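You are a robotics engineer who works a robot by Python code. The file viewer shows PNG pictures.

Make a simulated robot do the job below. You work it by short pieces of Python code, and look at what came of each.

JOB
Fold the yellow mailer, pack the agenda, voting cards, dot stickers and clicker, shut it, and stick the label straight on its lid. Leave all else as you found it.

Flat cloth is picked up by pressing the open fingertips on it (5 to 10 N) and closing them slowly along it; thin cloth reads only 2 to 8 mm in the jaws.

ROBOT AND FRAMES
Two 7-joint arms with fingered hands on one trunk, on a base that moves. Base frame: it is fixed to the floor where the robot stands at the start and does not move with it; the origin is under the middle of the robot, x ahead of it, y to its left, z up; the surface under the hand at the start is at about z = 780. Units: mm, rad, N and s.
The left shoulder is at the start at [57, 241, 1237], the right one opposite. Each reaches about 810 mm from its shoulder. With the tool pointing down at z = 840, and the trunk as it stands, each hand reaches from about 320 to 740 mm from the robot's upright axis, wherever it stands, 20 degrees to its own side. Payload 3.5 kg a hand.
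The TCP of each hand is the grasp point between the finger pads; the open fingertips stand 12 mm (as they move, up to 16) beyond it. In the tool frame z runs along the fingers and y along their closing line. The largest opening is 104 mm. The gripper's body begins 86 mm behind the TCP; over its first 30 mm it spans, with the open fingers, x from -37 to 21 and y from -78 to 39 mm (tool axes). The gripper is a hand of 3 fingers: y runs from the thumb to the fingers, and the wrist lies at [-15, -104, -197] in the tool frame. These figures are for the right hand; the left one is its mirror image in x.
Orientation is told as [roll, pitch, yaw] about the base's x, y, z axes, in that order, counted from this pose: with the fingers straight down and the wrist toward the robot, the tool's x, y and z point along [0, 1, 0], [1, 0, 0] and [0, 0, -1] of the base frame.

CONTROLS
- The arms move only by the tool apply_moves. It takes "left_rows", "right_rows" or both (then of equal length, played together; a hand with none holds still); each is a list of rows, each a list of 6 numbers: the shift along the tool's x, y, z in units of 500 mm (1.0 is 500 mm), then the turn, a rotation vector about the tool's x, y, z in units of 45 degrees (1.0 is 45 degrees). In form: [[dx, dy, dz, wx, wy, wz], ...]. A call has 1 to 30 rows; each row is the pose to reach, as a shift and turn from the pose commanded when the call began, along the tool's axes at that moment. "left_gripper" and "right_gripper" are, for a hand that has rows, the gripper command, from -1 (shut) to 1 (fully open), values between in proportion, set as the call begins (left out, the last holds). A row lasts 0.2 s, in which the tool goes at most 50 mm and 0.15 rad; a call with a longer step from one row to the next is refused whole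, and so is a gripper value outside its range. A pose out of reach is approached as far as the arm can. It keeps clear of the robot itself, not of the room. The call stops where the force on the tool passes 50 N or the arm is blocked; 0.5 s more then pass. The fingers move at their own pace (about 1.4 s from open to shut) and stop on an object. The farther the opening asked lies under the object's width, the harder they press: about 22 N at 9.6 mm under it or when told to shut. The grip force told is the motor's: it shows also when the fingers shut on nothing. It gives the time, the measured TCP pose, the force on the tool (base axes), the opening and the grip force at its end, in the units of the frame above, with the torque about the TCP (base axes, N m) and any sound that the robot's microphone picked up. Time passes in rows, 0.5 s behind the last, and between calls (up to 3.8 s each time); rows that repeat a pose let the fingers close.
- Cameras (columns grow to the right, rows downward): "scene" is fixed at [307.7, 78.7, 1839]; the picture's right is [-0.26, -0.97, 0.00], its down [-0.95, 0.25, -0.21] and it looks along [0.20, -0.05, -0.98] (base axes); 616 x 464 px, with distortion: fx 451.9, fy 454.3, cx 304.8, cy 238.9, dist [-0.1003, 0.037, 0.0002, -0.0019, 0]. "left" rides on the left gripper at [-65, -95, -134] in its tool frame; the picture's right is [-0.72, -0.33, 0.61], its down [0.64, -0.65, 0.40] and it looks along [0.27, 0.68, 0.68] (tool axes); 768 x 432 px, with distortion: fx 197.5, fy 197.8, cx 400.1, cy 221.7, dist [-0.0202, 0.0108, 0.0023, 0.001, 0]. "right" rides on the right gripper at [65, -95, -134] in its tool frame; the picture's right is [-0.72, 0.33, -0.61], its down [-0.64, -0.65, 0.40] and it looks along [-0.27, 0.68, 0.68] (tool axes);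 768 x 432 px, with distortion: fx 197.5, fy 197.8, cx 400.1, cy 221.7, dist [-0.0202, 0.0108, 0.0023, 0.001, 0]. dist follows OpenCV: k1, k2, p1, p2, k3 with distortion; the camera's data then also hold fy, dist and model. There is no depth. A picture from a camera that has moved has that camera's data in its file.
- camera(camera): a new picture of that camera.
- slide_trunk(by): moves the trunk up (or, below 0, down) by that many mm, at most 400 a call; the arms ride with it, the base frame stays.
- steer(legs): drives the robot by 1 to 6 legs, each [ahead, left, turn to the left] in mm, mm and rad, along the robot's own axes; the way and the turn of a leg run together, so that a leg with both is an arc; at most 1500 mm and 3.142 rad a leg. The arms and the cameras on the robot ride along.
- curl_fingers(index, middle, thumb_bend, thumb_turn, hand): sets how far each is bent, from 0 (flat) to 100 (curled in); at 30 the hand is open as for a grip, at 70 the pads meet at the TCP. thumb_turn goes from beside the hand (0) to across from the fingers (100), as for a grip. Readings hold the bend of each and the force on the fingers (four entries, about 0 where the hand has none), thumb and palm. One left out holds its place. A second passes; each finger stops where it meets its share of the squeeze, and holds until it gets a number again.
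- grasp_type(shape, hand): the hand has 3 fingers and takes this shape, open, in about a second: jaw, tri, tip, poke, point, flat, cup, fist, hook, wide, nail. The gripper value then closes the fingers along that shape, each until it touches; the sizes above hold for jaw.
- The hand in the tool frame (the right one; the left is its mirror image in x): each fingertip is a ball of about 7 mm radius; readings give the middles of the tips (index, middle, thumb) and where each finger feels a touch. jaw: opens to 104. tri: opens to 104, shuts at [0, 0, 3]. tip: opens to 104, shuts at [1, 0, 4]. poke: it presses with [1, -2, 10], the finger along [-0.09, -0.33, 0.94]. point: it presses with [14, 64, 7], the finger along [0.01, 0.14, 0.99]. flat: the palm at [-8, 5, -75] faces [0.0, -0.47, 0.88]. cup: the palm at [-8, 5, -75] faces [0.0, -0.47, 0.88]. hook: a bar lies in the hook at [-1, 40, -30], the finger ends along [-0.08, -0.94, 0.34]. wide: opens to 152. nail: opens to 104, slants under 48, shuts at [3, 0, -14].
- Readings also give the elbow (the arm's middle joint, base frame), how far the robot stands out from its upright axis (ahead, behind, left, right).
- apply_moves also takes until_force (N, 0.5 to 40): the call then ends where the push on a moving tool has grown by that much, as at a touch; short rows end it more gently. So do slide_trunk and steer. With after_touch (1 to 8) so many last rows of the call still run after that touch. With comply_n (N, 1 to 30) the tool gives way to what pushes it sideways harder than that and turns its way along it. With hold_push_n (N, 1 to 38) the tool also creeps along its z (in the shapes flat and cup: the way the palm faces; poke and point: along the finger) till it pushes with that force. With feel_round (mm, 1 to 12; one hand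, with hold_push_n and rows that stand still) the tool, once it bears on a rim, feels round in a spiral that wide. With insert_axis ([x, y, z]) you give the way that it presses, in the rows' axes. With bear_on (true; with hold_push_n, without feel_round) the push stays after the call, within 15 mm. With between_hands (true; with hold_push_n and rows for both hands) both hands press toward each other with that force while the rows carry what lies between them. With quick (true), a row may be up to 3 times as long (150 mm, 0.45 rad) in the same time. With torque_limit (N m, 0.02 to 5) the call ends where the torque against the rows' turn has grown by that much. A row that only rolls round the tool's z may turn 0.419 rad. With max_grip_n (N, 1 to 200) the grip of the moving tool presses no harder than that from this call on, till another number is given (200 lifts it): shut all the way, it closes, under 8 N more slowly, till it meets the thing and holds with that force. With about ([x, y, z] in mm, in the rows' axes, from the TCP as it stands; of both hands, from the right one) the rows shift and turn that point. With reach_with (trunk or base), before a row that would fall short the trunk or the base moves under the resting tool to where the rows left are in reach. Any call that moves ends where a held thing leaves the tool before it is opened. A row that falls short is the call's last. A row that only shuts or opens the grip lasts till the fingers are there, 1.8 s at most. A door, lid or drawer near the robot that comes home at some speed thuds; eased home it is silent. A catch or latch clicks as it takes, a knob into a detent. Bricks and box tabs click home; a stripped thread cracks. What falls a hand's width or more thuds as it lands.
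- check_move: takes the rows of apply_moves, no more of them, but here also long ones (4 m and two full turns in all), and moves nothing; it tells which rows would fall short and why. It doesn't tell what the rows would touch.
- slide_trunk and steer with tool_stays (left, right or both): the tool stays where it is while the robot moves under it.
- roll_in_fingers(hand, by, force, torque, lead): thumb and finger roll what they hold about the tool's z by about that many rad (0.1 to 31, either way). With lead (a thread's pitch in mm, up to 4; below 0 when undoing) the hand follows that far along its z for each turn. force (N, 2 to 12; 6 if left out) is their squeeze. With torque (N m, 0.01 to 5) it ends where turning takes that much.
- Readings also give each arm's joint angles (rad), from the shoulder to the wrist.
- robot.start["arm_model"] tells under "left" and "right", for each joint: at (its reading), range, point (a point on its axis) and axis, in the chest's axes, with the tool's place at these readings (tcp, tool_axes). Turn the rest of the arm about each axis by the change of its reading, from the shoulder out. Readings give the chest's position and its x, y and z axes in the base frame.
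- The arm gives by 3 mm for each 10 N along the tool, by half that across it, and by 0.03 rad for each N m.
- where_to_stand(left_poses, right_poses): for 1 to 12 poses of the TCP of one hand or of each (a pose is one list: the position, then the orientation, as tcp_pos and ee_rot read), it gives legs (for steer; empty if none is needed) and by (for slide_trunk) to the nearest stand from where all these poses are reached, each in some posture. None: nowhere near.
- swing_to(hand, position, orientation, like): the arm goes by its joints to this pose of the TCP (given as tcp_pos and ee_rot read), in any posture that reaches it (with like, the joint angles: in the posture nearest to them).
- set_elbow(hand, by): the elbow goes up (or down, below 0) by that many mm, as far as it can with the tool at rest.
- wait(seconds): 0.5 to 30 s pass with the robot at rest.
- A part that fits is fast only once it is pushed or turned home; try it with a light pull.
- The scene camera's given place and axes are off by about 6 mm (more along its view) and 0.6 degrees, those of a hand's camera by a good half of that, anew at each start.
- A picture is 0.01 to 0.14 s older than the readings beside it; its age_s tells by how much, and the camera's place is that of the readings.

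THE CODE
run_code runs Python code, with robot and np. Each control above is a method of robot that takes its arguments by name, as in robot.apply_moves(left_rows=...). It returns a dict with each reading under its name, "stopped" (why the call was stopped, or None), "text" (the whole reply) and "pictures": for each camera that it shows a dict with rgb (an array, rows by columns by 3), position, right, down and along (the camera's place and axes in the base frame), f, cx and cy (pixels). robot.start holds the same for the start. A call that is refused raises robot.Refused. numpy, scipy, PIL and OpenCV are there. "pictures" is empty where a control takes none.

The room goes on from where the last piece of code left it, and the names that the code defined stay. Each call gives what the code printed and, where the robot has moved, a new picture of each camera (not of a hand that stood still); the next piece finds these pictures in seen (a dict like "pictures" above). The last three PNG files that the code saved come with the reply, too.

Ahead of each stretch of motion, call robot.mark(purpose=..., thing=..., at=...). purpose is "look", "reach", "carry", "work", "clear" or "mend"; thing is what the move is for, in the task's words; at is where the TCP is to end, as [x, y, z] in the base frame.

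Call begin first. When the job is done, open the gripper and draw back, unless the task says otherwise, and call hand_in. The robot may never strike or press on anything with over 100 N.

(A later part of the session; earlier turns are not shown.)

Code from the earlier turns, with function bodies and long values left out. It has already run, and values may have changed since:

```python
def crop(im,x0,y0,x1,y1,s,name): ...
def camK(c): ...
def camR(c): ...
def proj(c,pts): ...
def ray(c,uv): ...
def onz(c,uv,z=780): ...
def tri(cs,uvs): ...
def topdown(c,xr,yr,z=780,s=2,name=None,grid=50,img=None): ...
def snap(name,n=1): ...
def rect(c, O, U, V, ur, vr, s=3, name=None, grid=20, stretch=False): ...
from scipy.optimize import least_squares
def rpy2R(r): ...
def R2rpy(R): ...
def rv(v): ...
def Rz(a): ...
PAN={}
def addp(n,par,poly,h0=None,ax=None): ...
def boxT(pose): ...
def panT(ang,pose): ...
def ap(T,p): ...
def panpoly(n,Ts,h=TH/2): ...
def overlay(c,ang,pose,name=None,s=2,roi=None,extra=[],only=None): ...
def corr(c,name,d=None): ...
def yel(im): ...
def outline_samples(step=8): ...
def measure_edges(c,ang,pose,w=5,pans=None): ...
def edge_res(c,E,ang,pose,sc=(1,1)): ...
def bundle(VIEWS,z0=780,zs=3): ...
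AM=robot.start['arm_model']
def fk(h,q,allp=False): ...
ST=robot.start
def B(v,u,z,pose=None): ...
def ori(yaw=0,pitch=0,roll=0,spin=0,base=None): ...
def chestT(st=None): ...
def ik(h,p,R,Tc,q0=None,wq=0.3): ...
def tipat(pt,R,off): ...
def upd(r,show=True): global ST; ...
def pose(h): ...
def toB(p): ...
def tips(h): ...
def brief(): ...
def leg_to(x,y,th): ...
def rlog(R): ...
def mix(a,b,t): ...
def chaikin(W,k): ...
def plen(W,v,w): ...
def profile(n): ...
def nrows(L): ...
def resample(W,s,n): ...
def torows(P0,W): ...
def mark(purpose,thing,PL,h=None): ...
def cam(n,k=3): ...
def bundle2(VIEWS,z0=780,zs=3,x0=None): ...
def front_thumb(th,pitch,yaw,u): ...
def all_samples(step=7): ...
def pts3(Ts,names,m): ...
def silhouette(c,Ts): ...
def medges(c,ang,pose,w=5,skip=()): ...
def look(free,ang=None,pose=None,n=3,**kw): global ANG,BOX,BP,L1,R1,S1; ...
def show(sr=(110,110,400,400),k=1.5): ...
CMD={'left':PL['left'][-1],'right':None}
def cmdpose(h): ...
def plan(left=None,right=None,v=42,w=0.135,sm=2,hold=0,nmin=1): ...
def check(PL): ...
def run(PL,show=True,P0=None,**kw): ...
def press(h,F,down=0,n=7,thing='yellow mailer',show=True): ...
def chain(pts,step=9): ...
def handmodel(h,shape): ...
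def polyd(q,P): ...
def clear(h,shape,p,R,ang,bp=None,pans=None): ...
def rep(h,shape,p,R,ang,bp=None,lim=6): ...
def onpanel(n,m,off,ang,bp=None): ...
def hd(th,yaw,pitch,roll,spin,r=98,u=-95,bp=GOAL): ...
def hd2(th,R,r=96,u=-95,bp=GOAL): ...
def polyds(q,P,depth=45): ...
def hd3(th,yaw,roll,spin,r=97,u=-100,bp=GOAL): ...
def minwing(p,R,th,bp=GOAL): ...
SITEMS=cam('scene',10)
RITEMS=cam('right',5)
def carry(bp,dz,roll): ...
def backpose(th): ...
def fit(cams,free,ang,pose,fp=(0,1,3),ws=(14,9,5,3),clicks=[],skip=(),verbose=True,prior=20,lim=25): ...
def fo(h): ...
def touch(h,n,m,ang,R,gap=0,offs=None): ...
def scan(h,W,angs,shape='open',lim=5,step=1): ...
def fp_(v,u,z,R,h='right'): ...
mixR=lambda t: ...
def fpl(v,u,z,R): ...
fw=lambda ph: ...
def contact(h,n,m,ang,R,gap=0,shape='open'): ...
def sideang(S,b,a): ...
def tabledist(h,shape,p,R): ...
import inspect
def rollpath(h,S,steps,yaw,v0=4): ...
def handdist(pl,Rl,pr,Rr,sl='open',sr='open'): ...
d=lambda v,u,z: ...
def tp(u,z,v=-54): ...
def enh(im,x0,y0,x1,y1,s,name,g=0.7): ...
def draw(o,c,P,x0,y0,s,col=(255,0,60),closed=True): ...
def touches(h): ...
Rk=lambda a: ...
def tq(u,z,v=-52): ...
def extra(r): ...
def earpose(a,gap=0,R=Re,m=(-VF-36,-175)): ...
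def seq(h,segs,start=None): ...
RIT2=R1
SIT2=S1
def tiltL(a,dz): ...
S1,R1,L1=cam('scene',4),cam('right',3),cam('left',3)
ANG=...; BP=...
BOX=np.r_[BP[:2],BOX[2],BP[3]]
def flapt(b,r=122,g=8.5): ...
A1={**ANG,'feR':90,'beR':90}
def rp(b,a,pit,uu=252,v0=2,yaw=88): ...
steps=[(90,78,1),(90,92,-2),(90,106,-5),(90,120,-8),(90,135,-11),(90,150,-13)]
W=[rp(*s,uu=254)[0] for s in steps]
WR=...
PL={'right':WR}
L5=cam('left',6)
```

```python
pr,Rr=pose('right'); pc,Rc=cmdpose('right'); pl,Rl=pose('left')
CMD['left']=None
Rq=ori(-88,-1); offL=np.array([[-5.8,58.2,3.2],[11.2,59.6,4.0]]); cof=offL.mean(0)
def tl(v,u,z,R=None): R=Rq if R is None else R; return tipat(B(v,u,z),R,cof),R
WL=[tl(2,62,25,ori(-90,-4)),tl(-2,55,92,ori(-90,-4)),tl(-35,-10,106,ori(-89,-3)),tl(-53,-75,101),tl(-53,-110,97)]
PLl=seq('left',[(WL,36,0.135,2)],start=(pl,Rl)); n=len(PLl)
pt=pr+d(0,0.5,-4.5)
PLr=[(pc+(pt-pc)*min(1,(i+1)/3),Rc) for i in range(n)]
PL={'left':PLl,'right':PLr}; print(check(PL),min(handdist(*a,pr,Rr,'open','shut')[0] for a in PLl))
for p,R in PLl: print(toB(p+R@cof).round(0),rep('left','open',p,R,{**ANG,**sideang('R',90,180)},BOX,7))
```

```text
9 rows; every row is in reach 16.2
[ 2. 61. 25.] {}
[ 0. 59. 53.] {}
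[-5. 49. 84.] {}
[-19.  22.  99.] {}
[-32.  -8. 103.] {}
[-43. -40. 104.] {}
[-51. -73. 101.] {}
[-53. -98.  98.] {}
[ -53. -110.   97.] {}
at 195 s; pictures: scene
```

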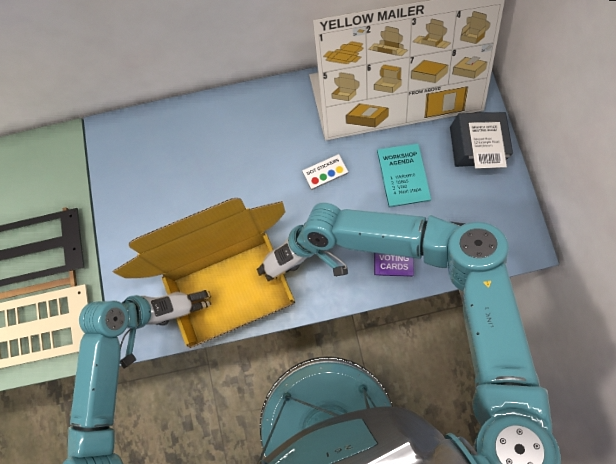

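```python
def cmdpose(h):
    p,R=pose(h); F=np.array(ST[h+'_contact_force']); T=np.array(ST[h+'_ft_torque'])
    if np.linalg.norm(F)<4 and np.linalg.norm(T)<0.25: return p,R
    if CMD.get(h) is not None: return CMD[h]
    return p-0.48*F, rv(-0.042*T)@R
mark('reach','yellow mailer',PL,'left'); r=run(PL)
look(['front','back','sideR'],{**A1,'sideR':89.5,'stripR':75,'inR':106},skip=('feL','beL','inL','stripL','feR','beR','inR','stripR'),lim=35)
print(touches('right'),[toB(t).round(1) for t in tips('left')],ST['left_fingertips'])
overlay(R1,ANG,BP,'a.png',4,(280,80,520,320),only=('floor','front','sideR','stripR','back')); crop(L1['rgb'],300,170,450,320,6,'b.png')
```

```text
t 197.6 stopped: None {}
  l box [-60.8 -44.4 101.1] rot [-0.01  0.01 -1.4 ] F [-0.5, 0.2, -0.5] T [0.0, -0.04, -0.04] open 103.0 grip 0.0 ff [0.0, 0.1, 0.0, 0.0, 0.0, 0.0] q [ 0.79  0.31 -0.91  1.69  1.12 -1.35 -0.62]
  r box [  -0.6 -133.9   20.3] rot [0.01 0.04 1.69] F [-1.6, 1.3, 6.9] T [0.17, 0.05, 0.01] open 15.4 grip 22.0 ff [13.9, 4.1, 0.0, 0.1, 16.7, 0.1] q [ 1.18  0.56 -1.59  1.39  1.69 -0.77 -0.88]
n [219, 49, 20] med 0.29 pose [444.924 233.649 780.784   0.158   0.      0.   ] {'front': (86.1, 0.3), 'back': (85.9, 0.1), 'sideR': (89.3, 0.3)}
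[array([  -8.5, -114.6,   15.2]), array([   8.3, -114. ,   17.7]), array([  -4.2, -124.6,   20. ])] [array([ -67. , -101.8,   98.1]), array([ -50.1, -104.1,   95.7]), array([-62.1,  15.1,  99.2])] [[-5.8, 57.6, 2.5], [11.1, 60.0, 4.7], [0.0, -59.3, 2.5]]
at 198 s; pictures: scene, left, a.png, b.png
```

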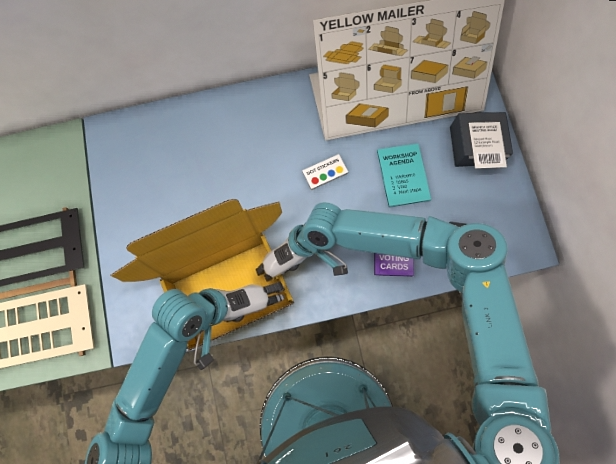

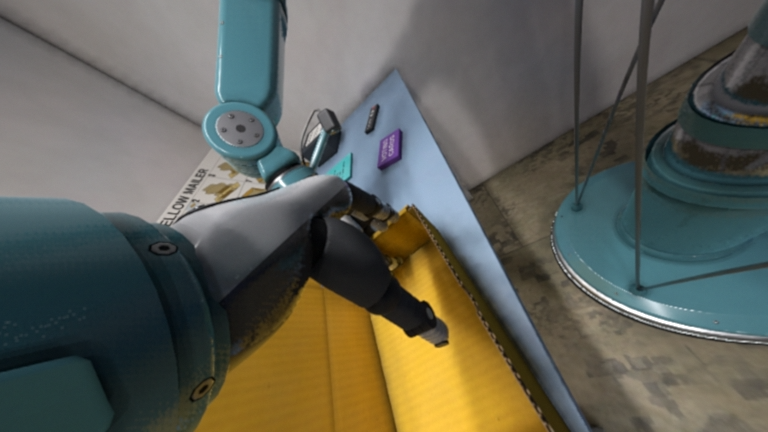

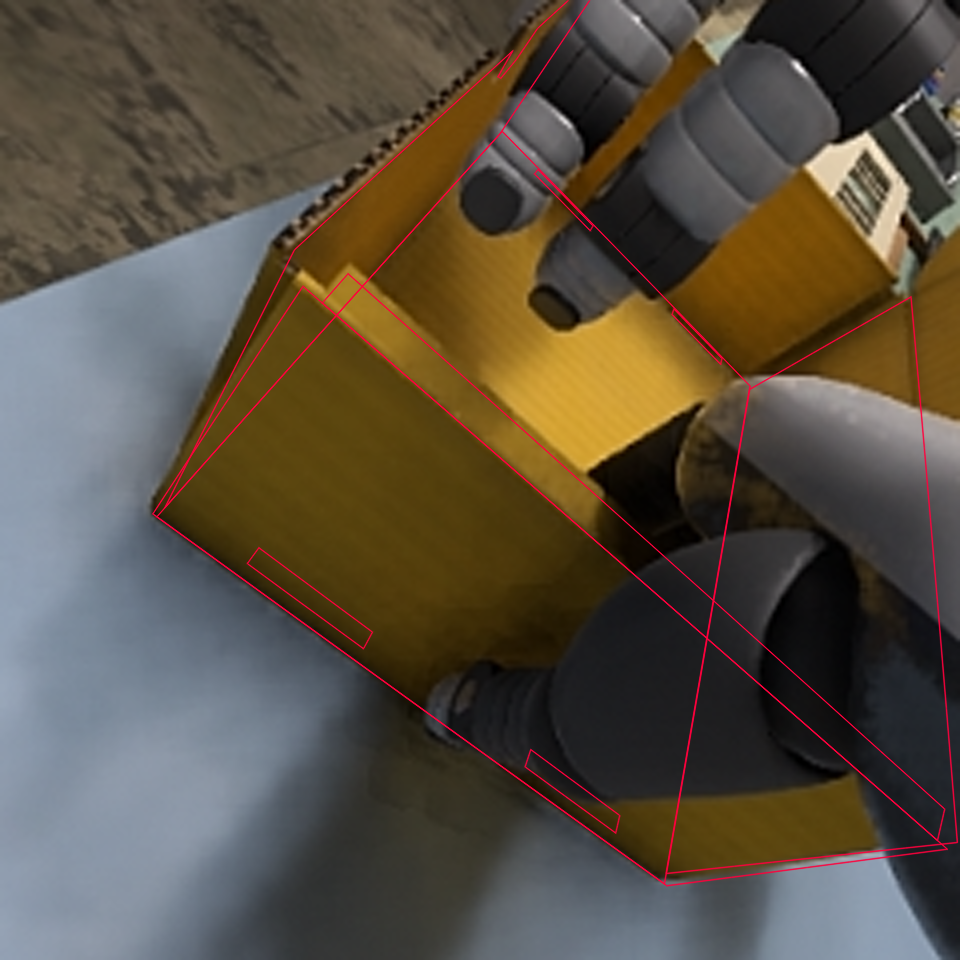

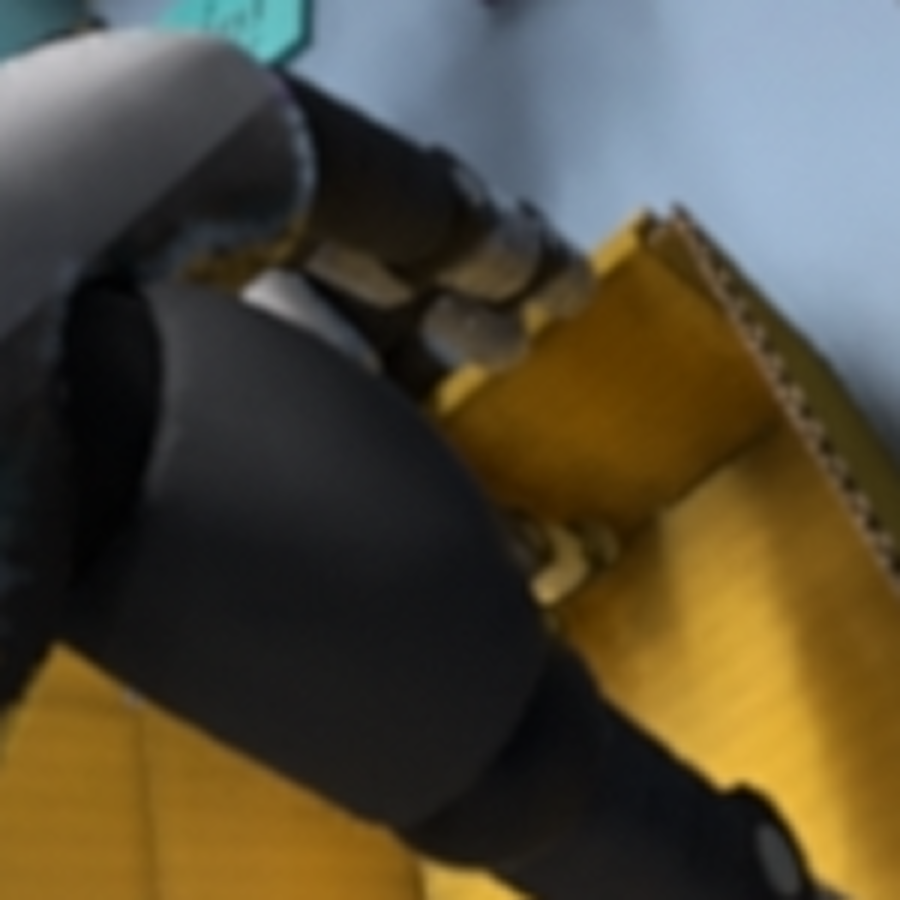

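```python
Rq=ori(-86,-1); cof=np.array(ST['left_fingertips'][1])
WL=[tl(-45,-u,z) for u,z in [(110,94),(114,90),(114.2,85.5),(112.9,80),(111.3,74),(109.6,68),(108,62),(106.8,57),(106.8,57)]]
PL={'left':WL}; mark('work','yellow mailer',PL); r=run(PL)
print(touches('right'),touches('left'),[toB(t).round(1) for t in tips('left')])
R5=cam('right',4); crop(R5['rgb'],280,80,520,320,4,'a.png'); L5=cam('left',6); enh(L5['rgb'],340,170,470,300,7,'b.png')
```

```text
t 199.9 stopped: None {'heard': 'click, click'}
  l box [-58.4 -55.2  81.7] rot [ 0.02 -0.06 -1.35] F [-3.3, -0.8, 28.8] T [-1.98, -0.76, -0.23] open 98.6 grip 0.0 ff [0.1, 28.2, 0.1, 0.1, 0.0, 0.1] q [ 0.72  0.32 -0.9   1.67  1.09 -1.22 -0.65]
  r box [  -2.5 -137.2   19.5] rot [0.   0.04 1.69] F [1.6, -0.4, 5.6] T [0.17, 0.03, -0.02] open 11.8 grip 21.5 ff [12.8, 4.0, 0.2, 0.0, 16.9, 0.0] q [ 1.18  0.56 -1.59  1.38  1.69 -0.77 -0.88]
  >> ['heard: click, click']
[array([  -7.4, -117.3,   15.1]), array([   9. , -116.4,   15.7]), array([  -3.4, -127.4,   19.7])] [None, array([ -43.7, -128.5,   78.2]), None] [array([ -60.5, -113.1,   82.9]), array([ -44. , -123.9,   85.1]), array([-62.1,   3.7,  75.4])]
at 200 s; pictures: scene, right, left, a.png, b.png
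```

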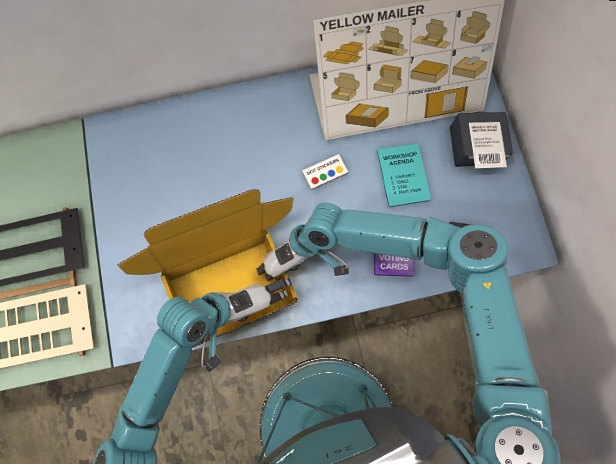

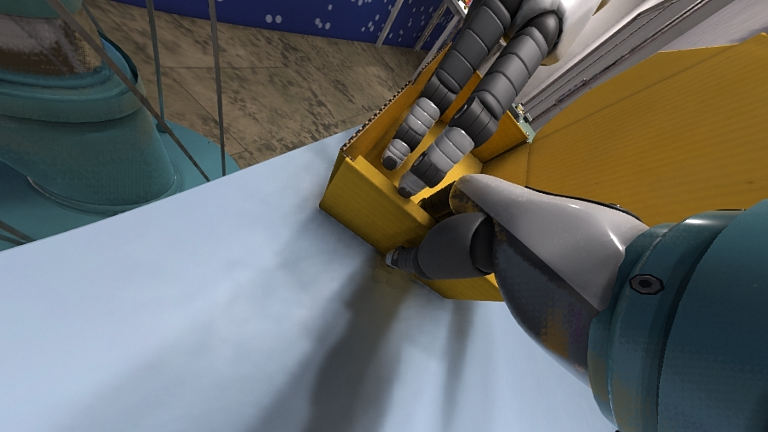

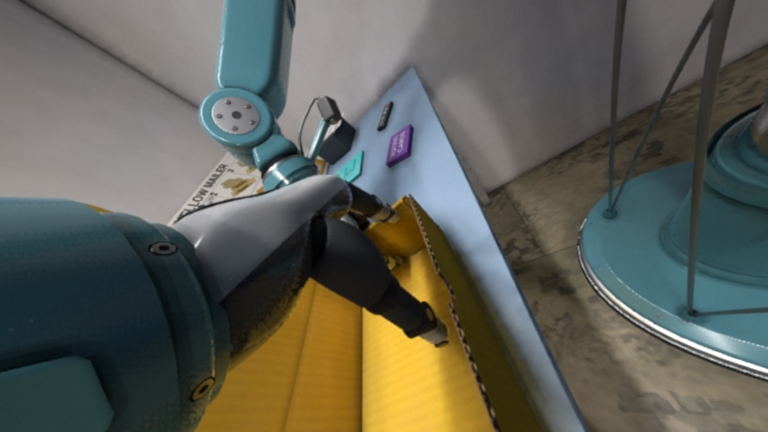

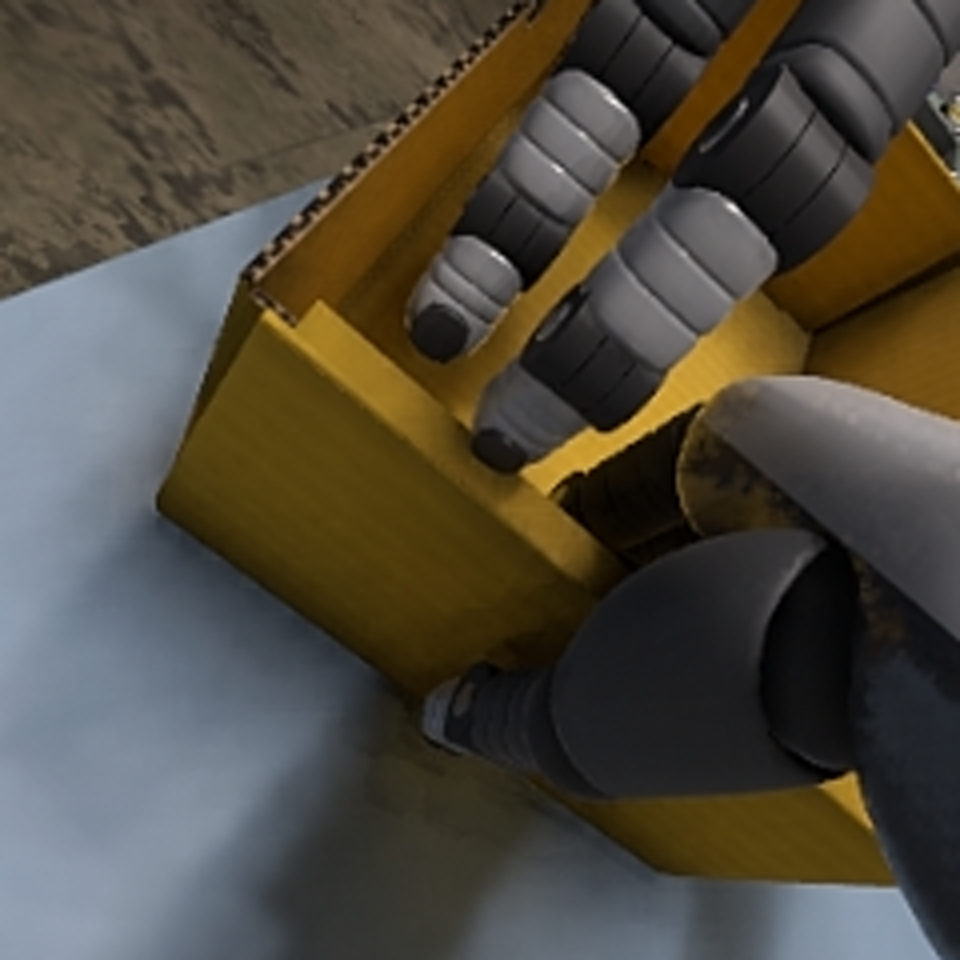

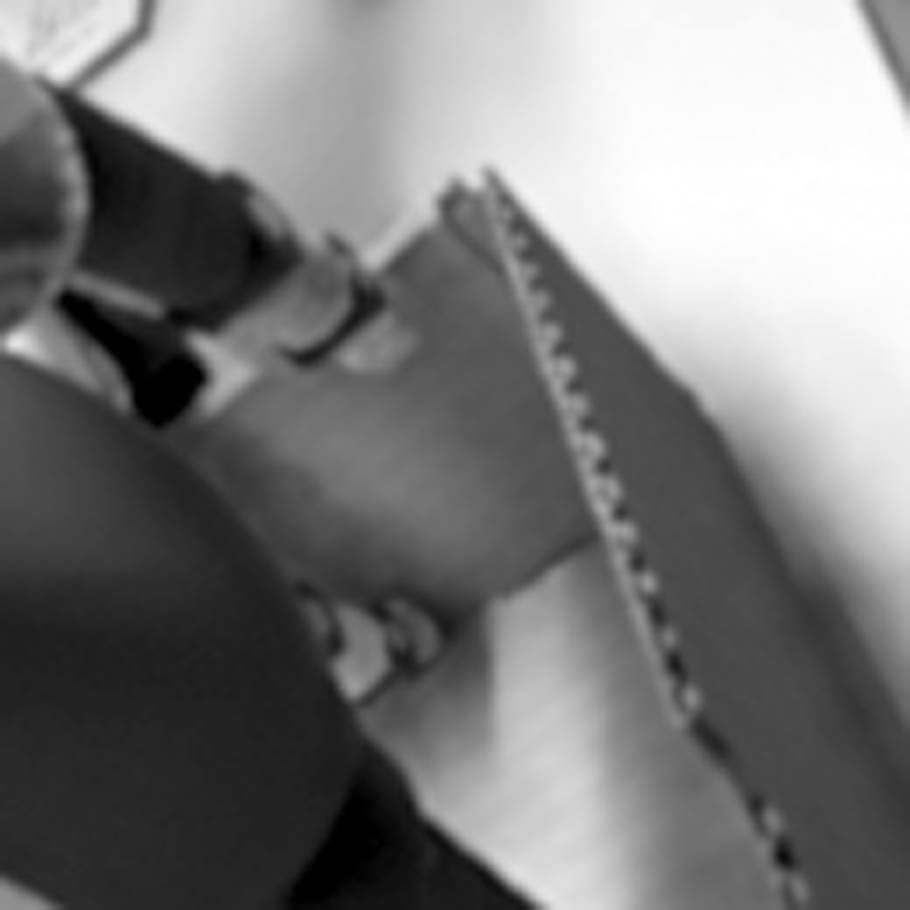

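```python
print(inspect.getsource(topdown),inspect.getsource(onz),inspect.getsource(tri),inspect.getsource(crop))
for n in ('SITEMS','RITEMS','SIT2','RIT2'): c=globals()[n]; print(n,np.round(c['position'],0))
crop(SITEMS['rgb'],290,90,530,300,4.5,'a.png'); crop(RITEMS['rgb'],0,0,768,432,1.5,'b.png'); crop(RIT2['rgb'],200,150,520,432,3.2,'c.png')
```

```text
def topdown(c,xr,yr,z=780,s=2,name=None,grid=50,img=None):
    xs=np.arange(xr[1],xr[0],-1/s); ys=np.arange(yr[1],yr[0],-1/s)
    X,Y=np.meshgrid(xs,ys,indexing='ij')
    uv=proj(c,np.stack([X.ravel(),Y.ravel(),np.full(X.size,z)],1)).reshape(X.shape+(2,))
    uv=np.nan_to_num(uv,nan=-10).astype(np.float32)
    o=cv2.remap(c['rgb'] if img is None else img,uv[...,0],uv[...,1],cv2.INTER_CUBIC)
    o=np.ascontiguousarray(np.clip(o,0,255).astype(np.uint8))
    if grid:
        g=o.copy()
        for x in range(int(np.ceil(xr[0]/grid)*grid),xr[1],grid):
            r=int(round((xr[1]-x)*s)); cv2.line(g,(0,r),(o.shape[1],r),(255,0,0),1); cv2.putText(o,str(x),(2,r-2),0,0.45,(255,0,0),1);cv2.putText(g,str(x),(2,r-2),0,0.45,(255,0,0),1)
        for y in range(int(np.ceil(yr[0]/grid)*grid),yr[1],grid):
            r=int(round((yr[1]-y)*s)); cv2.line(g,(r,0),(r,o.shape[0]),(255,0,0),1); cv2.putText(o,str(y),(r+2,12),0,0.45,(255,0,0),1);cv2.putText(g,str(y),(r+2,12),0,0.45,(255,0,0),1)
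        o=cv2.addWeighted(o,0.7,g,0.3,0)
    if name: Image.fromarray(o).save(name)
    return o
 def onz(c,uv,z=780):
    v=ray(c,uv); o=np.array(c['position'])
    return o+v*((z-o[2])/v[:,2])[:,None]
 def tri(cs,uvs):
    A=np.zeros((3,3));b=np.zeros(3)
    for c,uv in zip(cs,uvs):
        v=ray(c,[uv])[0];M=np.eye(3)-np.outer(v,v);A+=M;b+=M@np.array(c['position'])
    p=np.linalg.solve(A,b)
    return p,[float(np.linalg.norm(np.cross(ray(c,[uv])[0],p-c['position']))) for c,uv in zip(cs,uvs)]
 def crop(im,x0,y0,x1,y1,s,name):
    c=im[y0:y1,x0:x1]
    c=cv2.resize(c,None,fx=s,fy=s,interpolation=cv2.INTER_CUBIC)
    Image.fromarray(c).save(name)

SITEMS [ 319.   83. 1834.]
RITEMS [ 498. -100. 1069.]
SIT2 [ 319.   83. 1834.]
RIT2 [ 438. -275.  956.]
at 200 s; pictures: a.png, b.png, c.png
```

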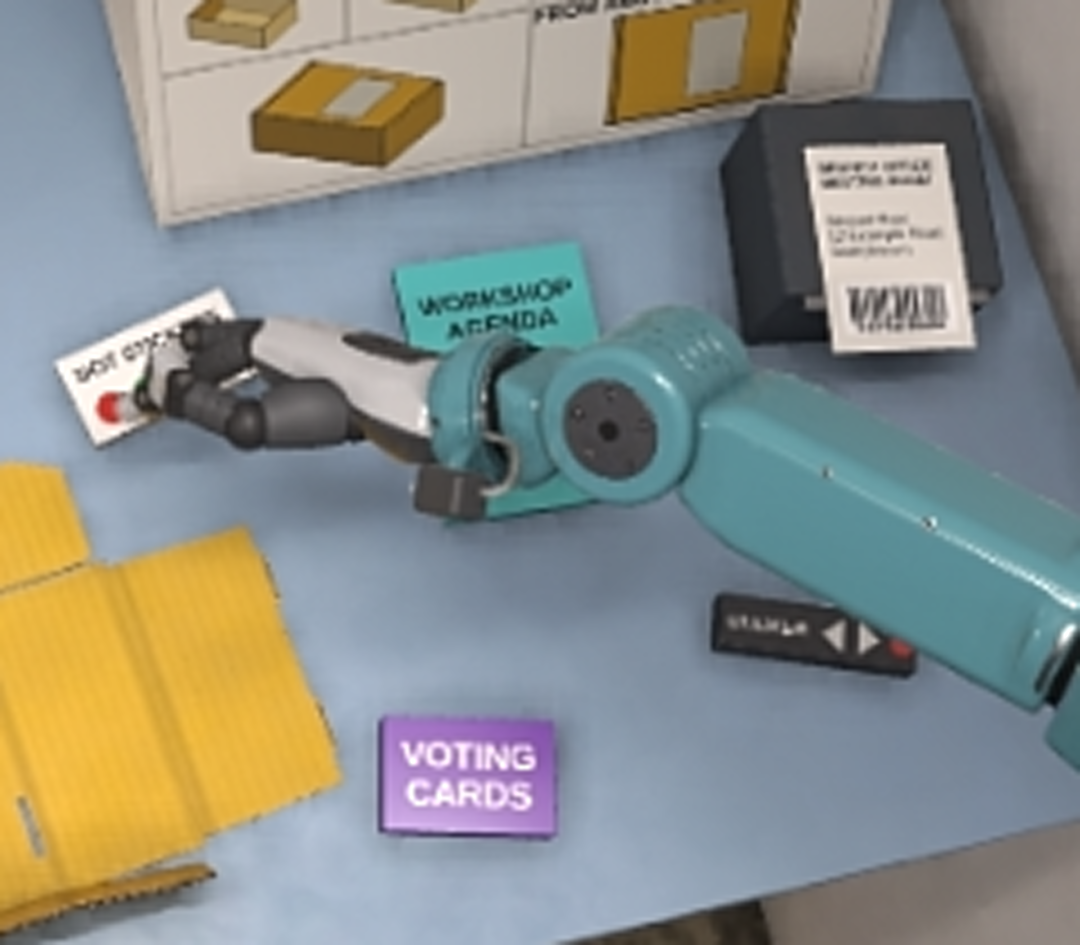

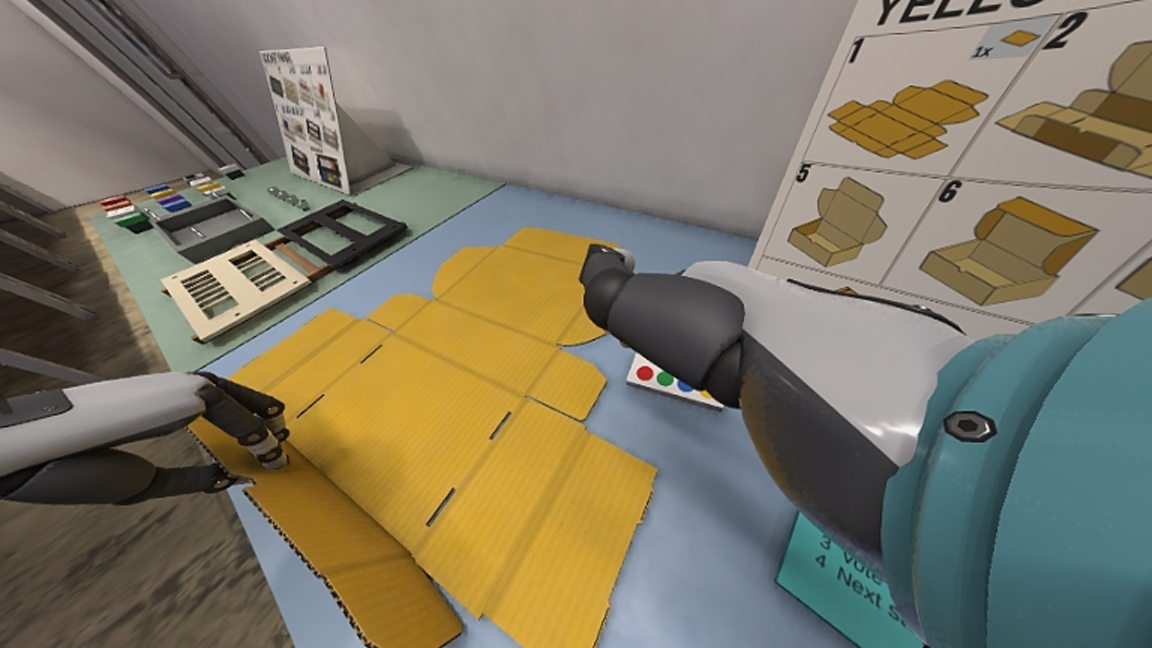

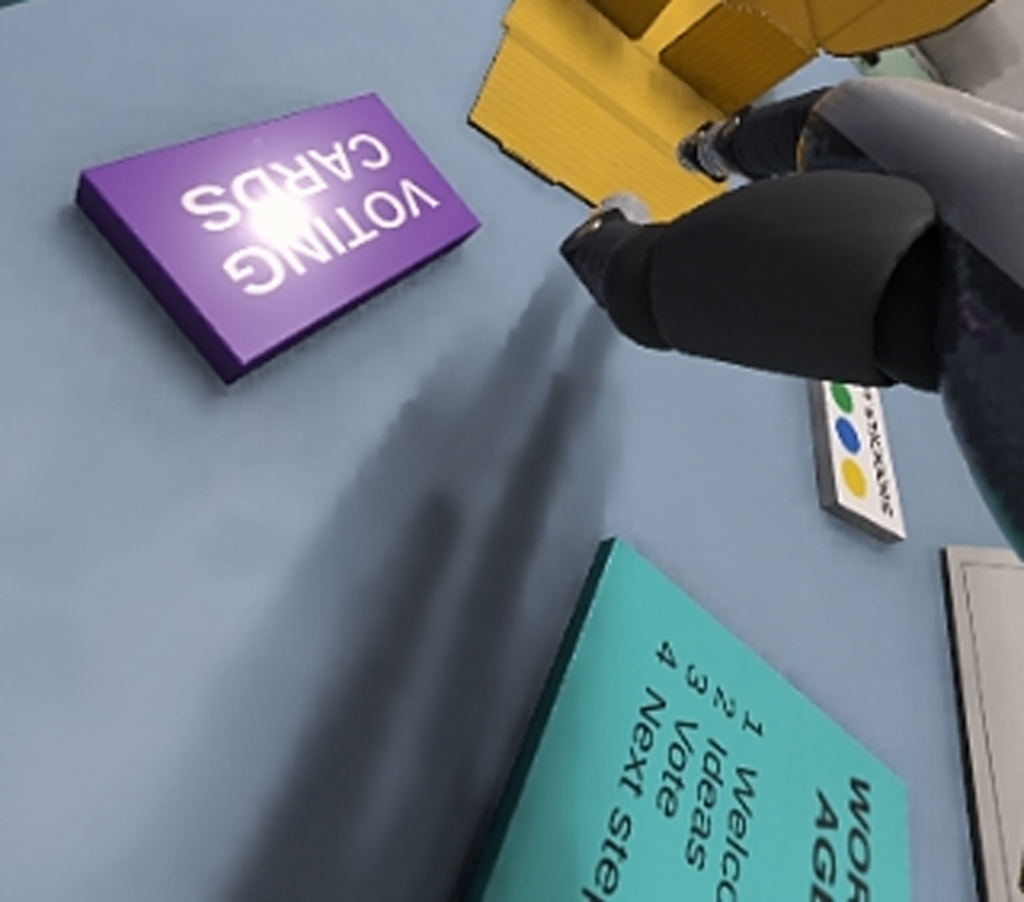

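```python
SN=cam('scene',8)
crop(SN['rgb'],295,135,445,215,7,'a.png'); crop(SIT2['rgb'],365,210,505,285,7.5,'b.png'); crop(SN['rgb'],440,100,525,185,11,'c.png')
```

```text
at 200 s; pictures: a.png, b.png, c.png
```

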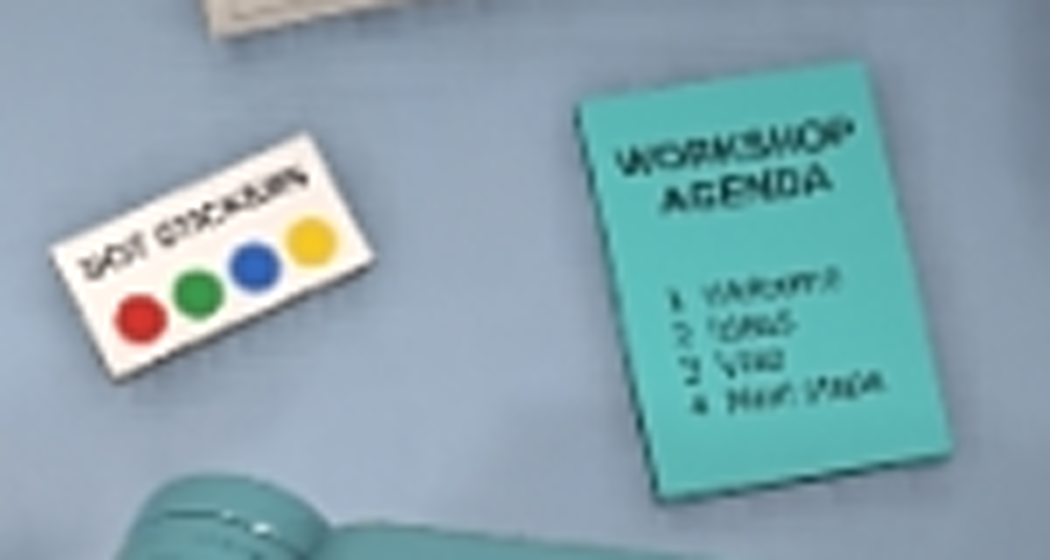

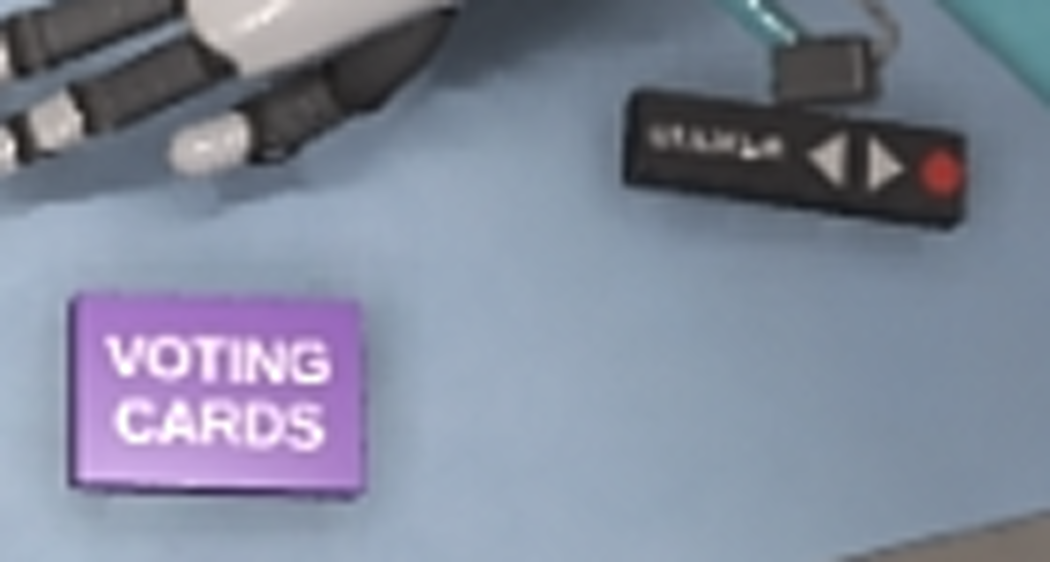

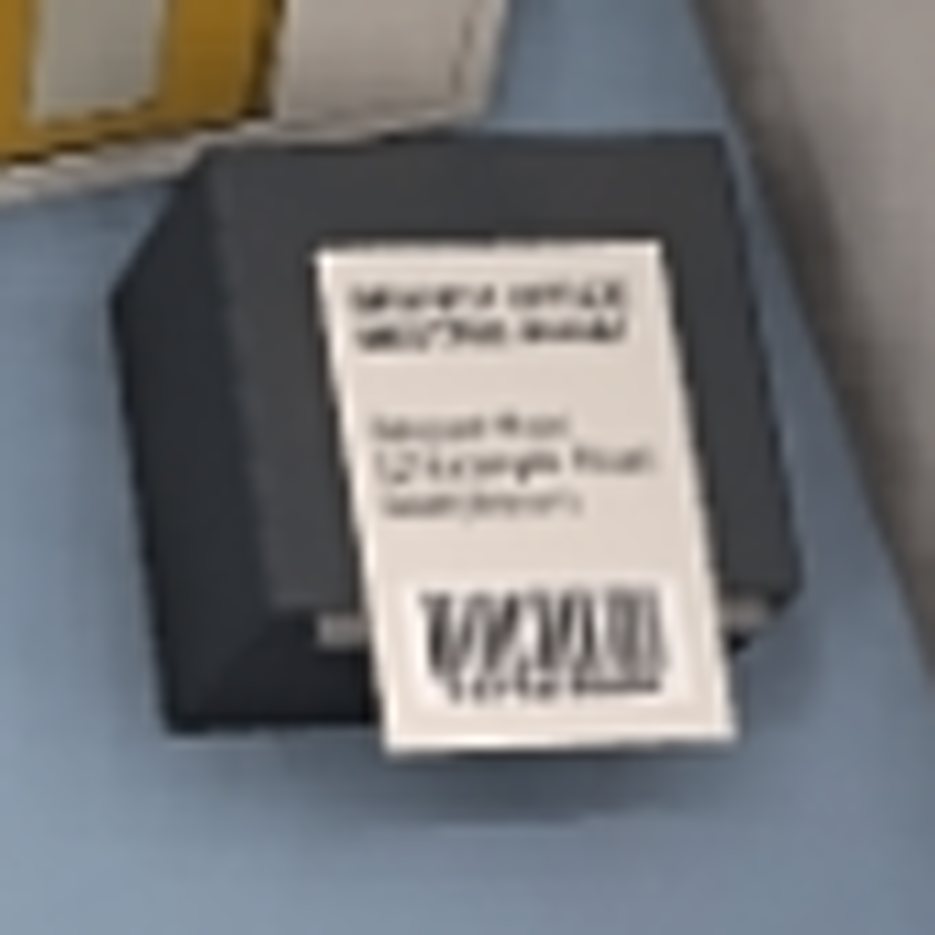

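```python
ZT=780.8
def px(p,o,s): return (np.array(p,float)+0.5)/s-0.5+np.array(o)
def cub(x,sx,sy,top):
    cx,cy,th,L,Wd,H=x; return np.array([cx,cy,ZT])+Rz(th)@np.array([sx*L/2,sy*Wd/2,H if top else 0])
def fitcub(x0,cl,Hp=None):
    def f(x):
        r=[(proj(c,cub(x,sx,sy,t))[0]-q)*np.clip(np.linalg.norm(cub(x,sx,sy,t)-c['position'])/c['f'],0.8,3) for c,sx,sy,t,q in cl]
        return np.r_[np.concatenate(r),(x[5]-Hp)/3 if Hp else 0]
    s=least_squares(f,x0); print(s.x.round(3),'res',np.abs(s.fun).max().round(1)); return s.x
o1=((295,135),7); o2=((200,150),3.2); o3=((365,210),7.5); o4=((440,100),11)
IT={}
IT['stickers']=fitcub([670,-50,0.17,50,100,8],[(SN,1,1,1,px((52,248),*o1)),(SN,1,-1,1,px((303,133),*o1)),(SN,-1,-1,1,px((376,255),*o1)),(SN,-1,1,1,px((117,378),*o1)),
   (RIT2,-1,-1,1,px((833,503),*o2)),(RIT2,1,-1,1,px((904,537),*o2)),(RIT2,-1,-1,0,px((823,507),*o2)),(RIT2,1,-1,0,px((893,543),*o2))])
IT['agenda']=fitcub([612,-240,-0.1,148,105,8],[(SN,1,1,1,px((580,103),*o1)),(SN,1,-1,1,px((864,60),*o1)),(SN,-1,-1,1,px((951,452),*o1)),(SN,-1,1,1,px((662,497),*o1)),
   (RIT2,-1,1,1,px((618,539),*o2)),(RIT2,-1,1,0,px((601,543),*o2)),(RIT2,1,1,1,px((906,782),*o2))])
IT['cards']=fitcub([410,-150,-0.27,60,90,15],[(SIT2,1,1,1,px((79,294),*o3)),(SIT2,1,-1,1,px((361,302),*o3)),(SIT2,-1,-1,1,px((365,491),*o3)),(SIT2,-1,1,1,px((77,484),*o3)),
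   (RIT2,-1,-1,1,px((84,170),*o2)),(RIT2,-1,1,1,px((375,94),*o2)),(RIT2,1,1,1,px((481,226),*o2)),(RIT2,1,-1,1,px((245,365),*o2)),(RIT2,-1,-1,0,px((76,200),*o2)),(RIT2,1,-1,0,px((228,383),*o2))])
IT['clicker']=fitcub([415,-365,-0.35,30,110,12],[(SIT2,1,1,1,px((641,90),*o3)),(SIT2,1,-1,1,px((966,134),*o3)),(SIT2,-1,-1,1,px((962,220),*o3)),(SIT2,-1,1,0,px((624,183),*o3)),(SIT2,-1,-1,0,px((950,229),*o3)),(SIT2,1,1,0,px((626,100),*o3))],Hp=13)
IT['disp']=fitcub([620,-430,-0.2,110,115,90],[(SN,1,1,1,px((208,148),*o4)),(SN,1,-1,1,px((724,133),*o4)),(SN,-1,-1,1,px((805,597),*o4)),(SN,-1,1,1,px((277,612),*o4)),(SN,1,1,0,px((110,298),*o4)),(SN,-1,1,0,px((166,730),*o4))])
lab=onz(SN,np.array([px(p,*o4) for p in [(316,252),(660,240),(735,740),(388,750)]]),ZT+IT['disp'][5]+1); print(lab.round(1),np.linalg.norm(lab-np.roll(lab,1,0),axis=1).round(1))
def cubedges(x): 
    T=[cub(x,a,b,1) for a,b in ((1,1),(1,-1),(-1,-1),(-1,1))]; Bo=[cub(x,a,b,0) for a,b in ((1,1),(1,-1),(-1,-1),(-1,1))]
    return [np.array(T),np.array(Bo)]+[np.array([t,b]) for t,b in zip(T,Bo)]
L5=cam('left',8)
overlay(L5,ANG,BP,'a.png',6,(290,60,450,210),extra=sum([cubedges(x) for x in IT.values()],[])+[lab],only=())
```

```text
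[670.315 -55.652   0.196  52.55   98.046   8.051] res 2.3
[ 612.176 -239.83    -0.106  144.566  103.052    9.799] res 0.8
[ 413.755 -150.281   -0.296   58.75    87.705   13.719] res 2.0
[ 435.232 -354.114   -0.398   28.03   107.136   12.119] res 0.8
[ 640.469 -441.236   -0.214  106.623  116.445   73.032] res 0.9
[[ 676.  -409.7  854.8]
 [ 659.9 -485.1  854.8]
 [ 548.5 -459.8  854.8]
 [ 565.5 -385.7  854.8]] [113.1  77.1 114.2  76. ]
at 200 s; pictures: a.png
```

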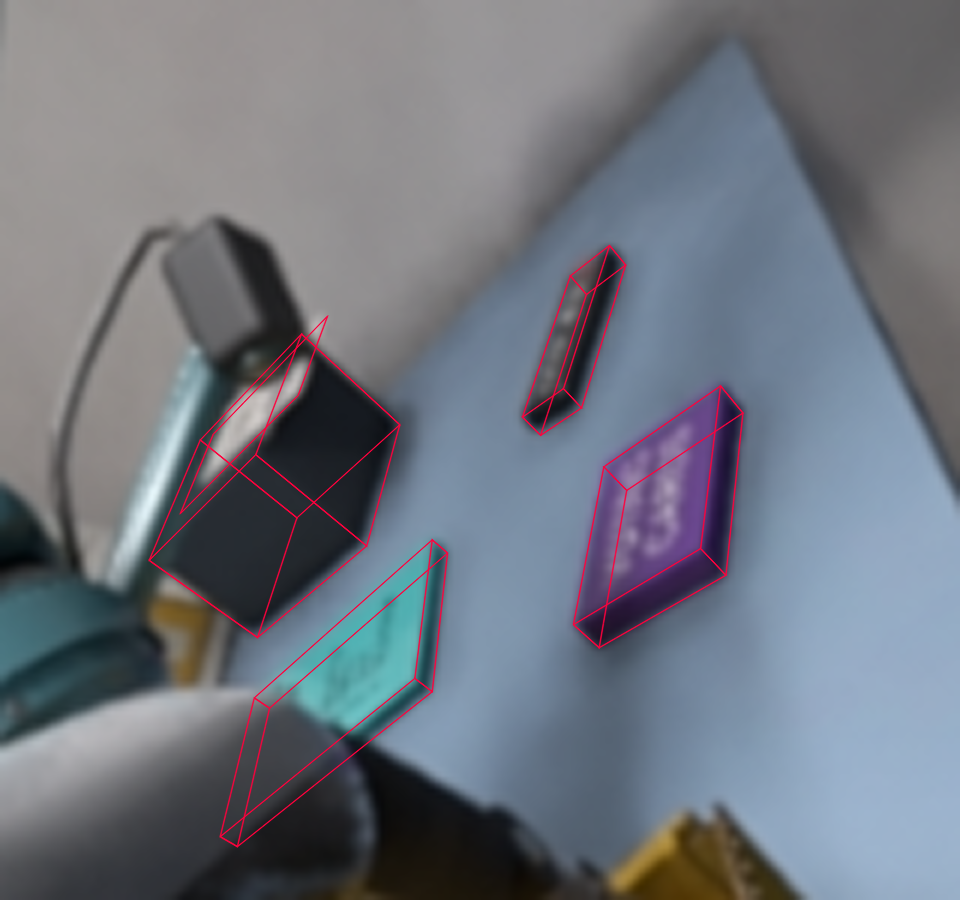

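```python
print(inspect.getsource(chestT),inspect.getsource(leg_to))
print(ST['robot x, y, heading'],ST['chest position'])
def chest_at(x,y,th,dz=0):
    x0,y0,t0=ST['robot x, y, heading']; T=chestT().copy(); M=np.eye(4); M[:3,:3]=Rz(th-t0); M[:3,3]=np.array([x,y,dz])-Rz(th-t0)@np.array([x0,y0,0]); return M@T
bo=lambda yaw,pitch=0,roll=0: ori(yaw,pitch,roll,base=0)
KP={'agenda':([612,-240,792],bo(84)),'cards':([414,-150,792],bo(-17)),'stick':([670,-56,792],bo(11)),'clicker':([435,-354,792],bo(-23)),
    'box':([475,200,795],bo(9)),'boxL':([468,245,805],bo(9)),'boxhi':([440,200,900],bo(9)),'label':([570,-425,854],bo(-12,65)),'labelput':([430,193,880],bo(9,62))}
for st in [(-17,102,0.194,0),(0,0,0,0),(30,0,0,0),(30,20,0.05,-40),(50,0,0,-60)]:
    Tc=chest_at(*st); print(st)
    for k,(p,R) in KP.items():
        q,e,el,wr=ik('right',np.array(p,float),R,Tc,[0.6,0.4,-0.6,1.3,1.0,-0.5,-0.5]); print('   %-9s err %.1f'%(k,e),q.round(2),el.round(0))
print(AM['right']['range'])
```

```text
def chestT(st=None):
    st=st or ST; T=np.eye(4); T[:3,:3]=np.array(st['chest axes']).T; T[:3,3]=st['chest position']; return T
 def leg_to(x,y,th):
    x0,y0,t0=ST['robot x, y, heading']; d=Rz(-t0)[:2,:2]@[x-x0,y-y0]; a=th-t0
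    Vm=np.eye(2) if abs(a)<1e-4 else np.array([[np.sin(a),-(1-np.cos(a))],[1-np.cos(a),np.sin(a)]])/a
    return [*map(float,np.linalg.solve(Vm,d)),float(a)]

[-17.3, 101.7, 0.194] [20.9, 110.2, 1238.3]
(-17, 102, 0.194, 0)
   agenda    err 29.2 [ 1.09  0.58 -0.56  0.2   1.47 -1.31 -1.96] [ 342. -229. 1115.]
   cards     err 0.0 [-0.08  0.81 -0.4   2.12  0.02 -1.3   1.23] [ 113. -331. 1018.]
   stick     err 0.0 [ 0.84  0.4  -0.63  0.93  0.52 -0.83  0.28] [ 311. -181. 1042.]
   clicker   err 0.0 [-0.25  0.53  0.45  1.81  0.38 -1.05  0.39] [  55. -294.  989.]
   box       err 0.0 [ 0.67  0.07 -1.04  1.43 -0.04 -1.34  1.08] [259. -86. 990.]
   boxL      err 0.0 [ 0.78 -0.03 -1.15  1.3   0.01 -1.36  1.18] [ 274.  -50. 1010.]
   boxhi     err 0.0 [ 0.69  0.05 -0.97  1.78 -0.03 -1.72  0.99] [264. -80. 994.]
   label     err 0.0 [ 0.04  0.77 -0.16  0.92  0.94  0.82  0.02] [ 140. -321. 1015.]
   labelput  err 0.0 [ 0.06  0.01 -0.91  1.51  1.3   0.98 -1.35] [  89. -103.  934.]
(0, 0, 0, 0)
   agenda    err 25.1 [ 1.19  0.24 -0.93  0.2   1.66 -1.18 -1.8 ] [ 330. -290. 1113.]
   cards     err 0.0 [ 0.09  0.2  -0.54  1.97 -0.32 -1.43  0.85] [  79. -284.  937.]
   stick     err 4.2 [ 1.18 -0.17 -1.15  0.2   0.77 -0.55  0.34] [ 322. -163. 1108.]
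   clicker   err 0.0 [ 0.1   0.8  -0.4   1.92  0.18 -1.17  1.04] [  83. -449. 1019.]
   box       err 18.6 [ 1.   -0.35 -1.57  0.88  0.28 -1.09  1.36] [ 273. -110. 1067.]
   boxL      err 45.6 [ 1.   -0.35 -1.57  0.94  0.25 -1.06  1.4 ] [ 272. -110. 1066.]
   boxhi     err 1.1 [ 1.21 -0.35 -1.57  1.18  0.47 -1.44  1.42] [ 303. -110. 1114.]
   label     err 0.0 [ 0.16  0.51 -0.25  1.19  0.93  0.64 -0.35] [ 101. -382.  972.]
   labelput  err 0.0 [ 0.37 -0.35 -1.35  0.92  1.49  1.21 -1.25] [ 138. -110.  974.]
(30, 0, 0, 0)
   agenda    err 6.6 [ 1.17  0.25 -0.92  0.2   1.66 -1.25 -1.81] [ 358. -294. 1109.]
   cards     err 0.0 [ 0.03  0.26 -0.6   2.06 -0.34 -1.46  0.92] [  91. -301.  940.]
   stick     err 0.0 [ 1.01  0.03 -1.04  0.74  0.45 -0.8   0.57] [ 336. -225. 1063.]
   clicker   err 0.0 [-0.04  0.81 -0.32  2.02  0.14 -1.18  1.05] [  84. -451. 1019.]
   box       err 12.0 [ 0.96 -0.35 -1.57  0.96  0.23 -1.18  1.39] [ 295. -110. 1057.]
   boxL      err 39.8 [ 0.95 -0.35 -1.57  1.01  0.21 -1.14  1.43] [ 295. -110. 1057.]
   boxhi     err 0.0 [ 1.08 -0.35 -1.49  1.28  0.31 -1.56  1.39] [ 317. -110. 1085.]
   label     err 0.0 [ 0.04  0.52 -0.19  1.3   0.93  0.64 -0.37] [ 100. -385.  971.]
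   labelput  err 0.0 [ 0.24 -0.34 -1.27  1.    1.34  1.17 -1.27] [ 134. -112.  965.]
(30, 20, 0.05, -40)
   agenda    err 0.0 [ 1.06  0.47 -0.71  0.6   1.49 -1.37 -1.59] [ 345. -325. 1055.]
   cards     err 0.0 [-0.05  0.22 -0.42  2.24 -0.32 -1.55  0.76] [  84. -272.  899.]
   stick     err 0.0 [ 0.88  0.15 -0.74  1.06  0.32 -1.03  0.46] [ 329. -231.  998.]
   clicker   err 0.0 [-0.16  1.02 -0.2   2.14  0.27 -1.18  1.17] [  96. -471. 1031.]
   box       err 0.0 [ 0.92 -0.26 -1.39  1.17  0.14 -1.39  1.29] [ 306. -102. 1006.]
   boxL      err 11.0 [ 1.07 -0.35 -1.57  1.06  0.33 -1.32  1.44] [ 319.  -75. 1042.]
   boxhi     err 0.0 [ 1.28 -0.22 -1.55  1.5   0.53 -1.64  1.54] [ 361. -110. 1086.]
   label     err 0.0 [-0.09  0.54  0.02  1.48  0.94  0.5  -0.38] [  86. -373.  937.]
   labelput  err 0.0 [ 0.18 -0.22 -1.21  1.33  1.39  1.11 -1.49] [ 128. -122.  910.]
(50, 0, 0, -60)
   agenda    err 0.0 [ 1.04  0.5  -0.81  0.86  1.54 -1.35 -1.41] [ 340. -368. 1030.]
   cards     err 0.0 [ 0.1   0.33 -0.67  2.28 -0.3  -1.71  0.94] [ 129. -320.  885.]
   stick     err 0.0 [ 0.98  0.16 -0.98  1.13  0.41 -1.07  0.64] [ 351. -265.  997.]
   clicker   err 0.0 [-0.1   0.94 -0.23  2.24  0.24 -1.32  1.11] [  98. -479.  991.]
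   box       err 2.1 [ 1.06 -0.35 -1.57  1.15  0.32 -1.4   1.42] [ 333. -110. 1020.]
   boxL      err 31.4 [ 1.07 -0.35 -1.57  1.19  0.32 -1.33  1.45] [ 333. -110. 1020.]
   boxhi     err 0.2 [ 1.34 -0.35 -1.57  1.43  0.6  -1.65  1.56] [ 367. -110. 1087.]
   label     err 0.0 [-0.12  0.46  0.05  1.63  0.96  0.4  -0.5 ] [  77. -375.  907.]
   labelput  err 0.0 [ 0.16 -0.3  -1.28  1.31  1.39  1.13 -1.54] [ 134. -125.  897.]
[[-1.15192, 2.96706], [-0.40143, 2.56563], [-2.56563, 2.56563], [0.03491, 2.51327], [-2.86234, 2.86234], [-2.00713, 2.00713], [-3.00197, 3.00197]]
at 200 s; pictures: none, as the robot has not moved
```

```python
for k in ('lid','wingL','tuck','back'): print(k,PAN[k]['poly'].round(0).tolist(),PAN[k]['h0'],PAN[k]['ax'])
print(AM['left']['range'])
for h in ('left','right'):
    _,_,pts,_=fk(h,np.array(ST[h+'_joint angles']),True); print(h,[ap(chestT(),p).round(0).tolist() for p in pts])
crop(SN['rgb'],310,0,505,140,5.2,'a.png')
```

```text
lid [[155.0, -112.0], [308.0, -112.0], [308.0, 112.0], [155.0, 112.0]] [154.752   0.      1.   ] [ 0. -1.  0.]
wingL [[157.0, 112.0], [159.0, 123.0], [167.0, 138.0], [186.0, 156.0], [221.0, 178.0], [279.0, 178.0], [301.0, 112.0]] [  0.    112.096   1.   ] [1. 0. 0.]
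tuck [[308.0, -107.0], [359.0, -107.0], [371.0, -102.0], [376.0, -90.0], [376.0, 90.0], [371.0, 102.0], [359.0, 107.0], [308.0, 107.0]] [307.52   0.     1.  ] [ 0. -1.  0.]
back [[79.0, -120.0], [155.0, -120.0], [155.0, 120.0], [79.0, 120.0]] [79.36  0.    1.  ] [ 0. -1.  0.]
[[-1.15192, 2.96706], [-0.40143, 2.56563], [-2.56563, 2.56563], [0.03491, 2.51327], [-2.86234, 2.86234], [-2.00713, 2.00713], [-3.00197, 3.00197]]
left [[8.0, 284.0, 1236.0], [-5.0, 350.0, 1236.0], [39.0, 387.0, 1166.0], [163.0, 456.0, 1007.0], [244.0, 409.0, 1007.0], [381.0, 286.0, 1051.0], [389.0, 251.0, 1010.0]]
right [[73.0, -56.0, 1236.0], [86.0, -122.0, 1236.0], [161.0, -157.0, 1200.0], [345.0, -212.0, 1107.0], [406.0, -154.0, 1067.0], [490.0, 3.0, 1002.0], [486.0, 34.0, 957.0]]
at 200 s; pictures: a.png
```

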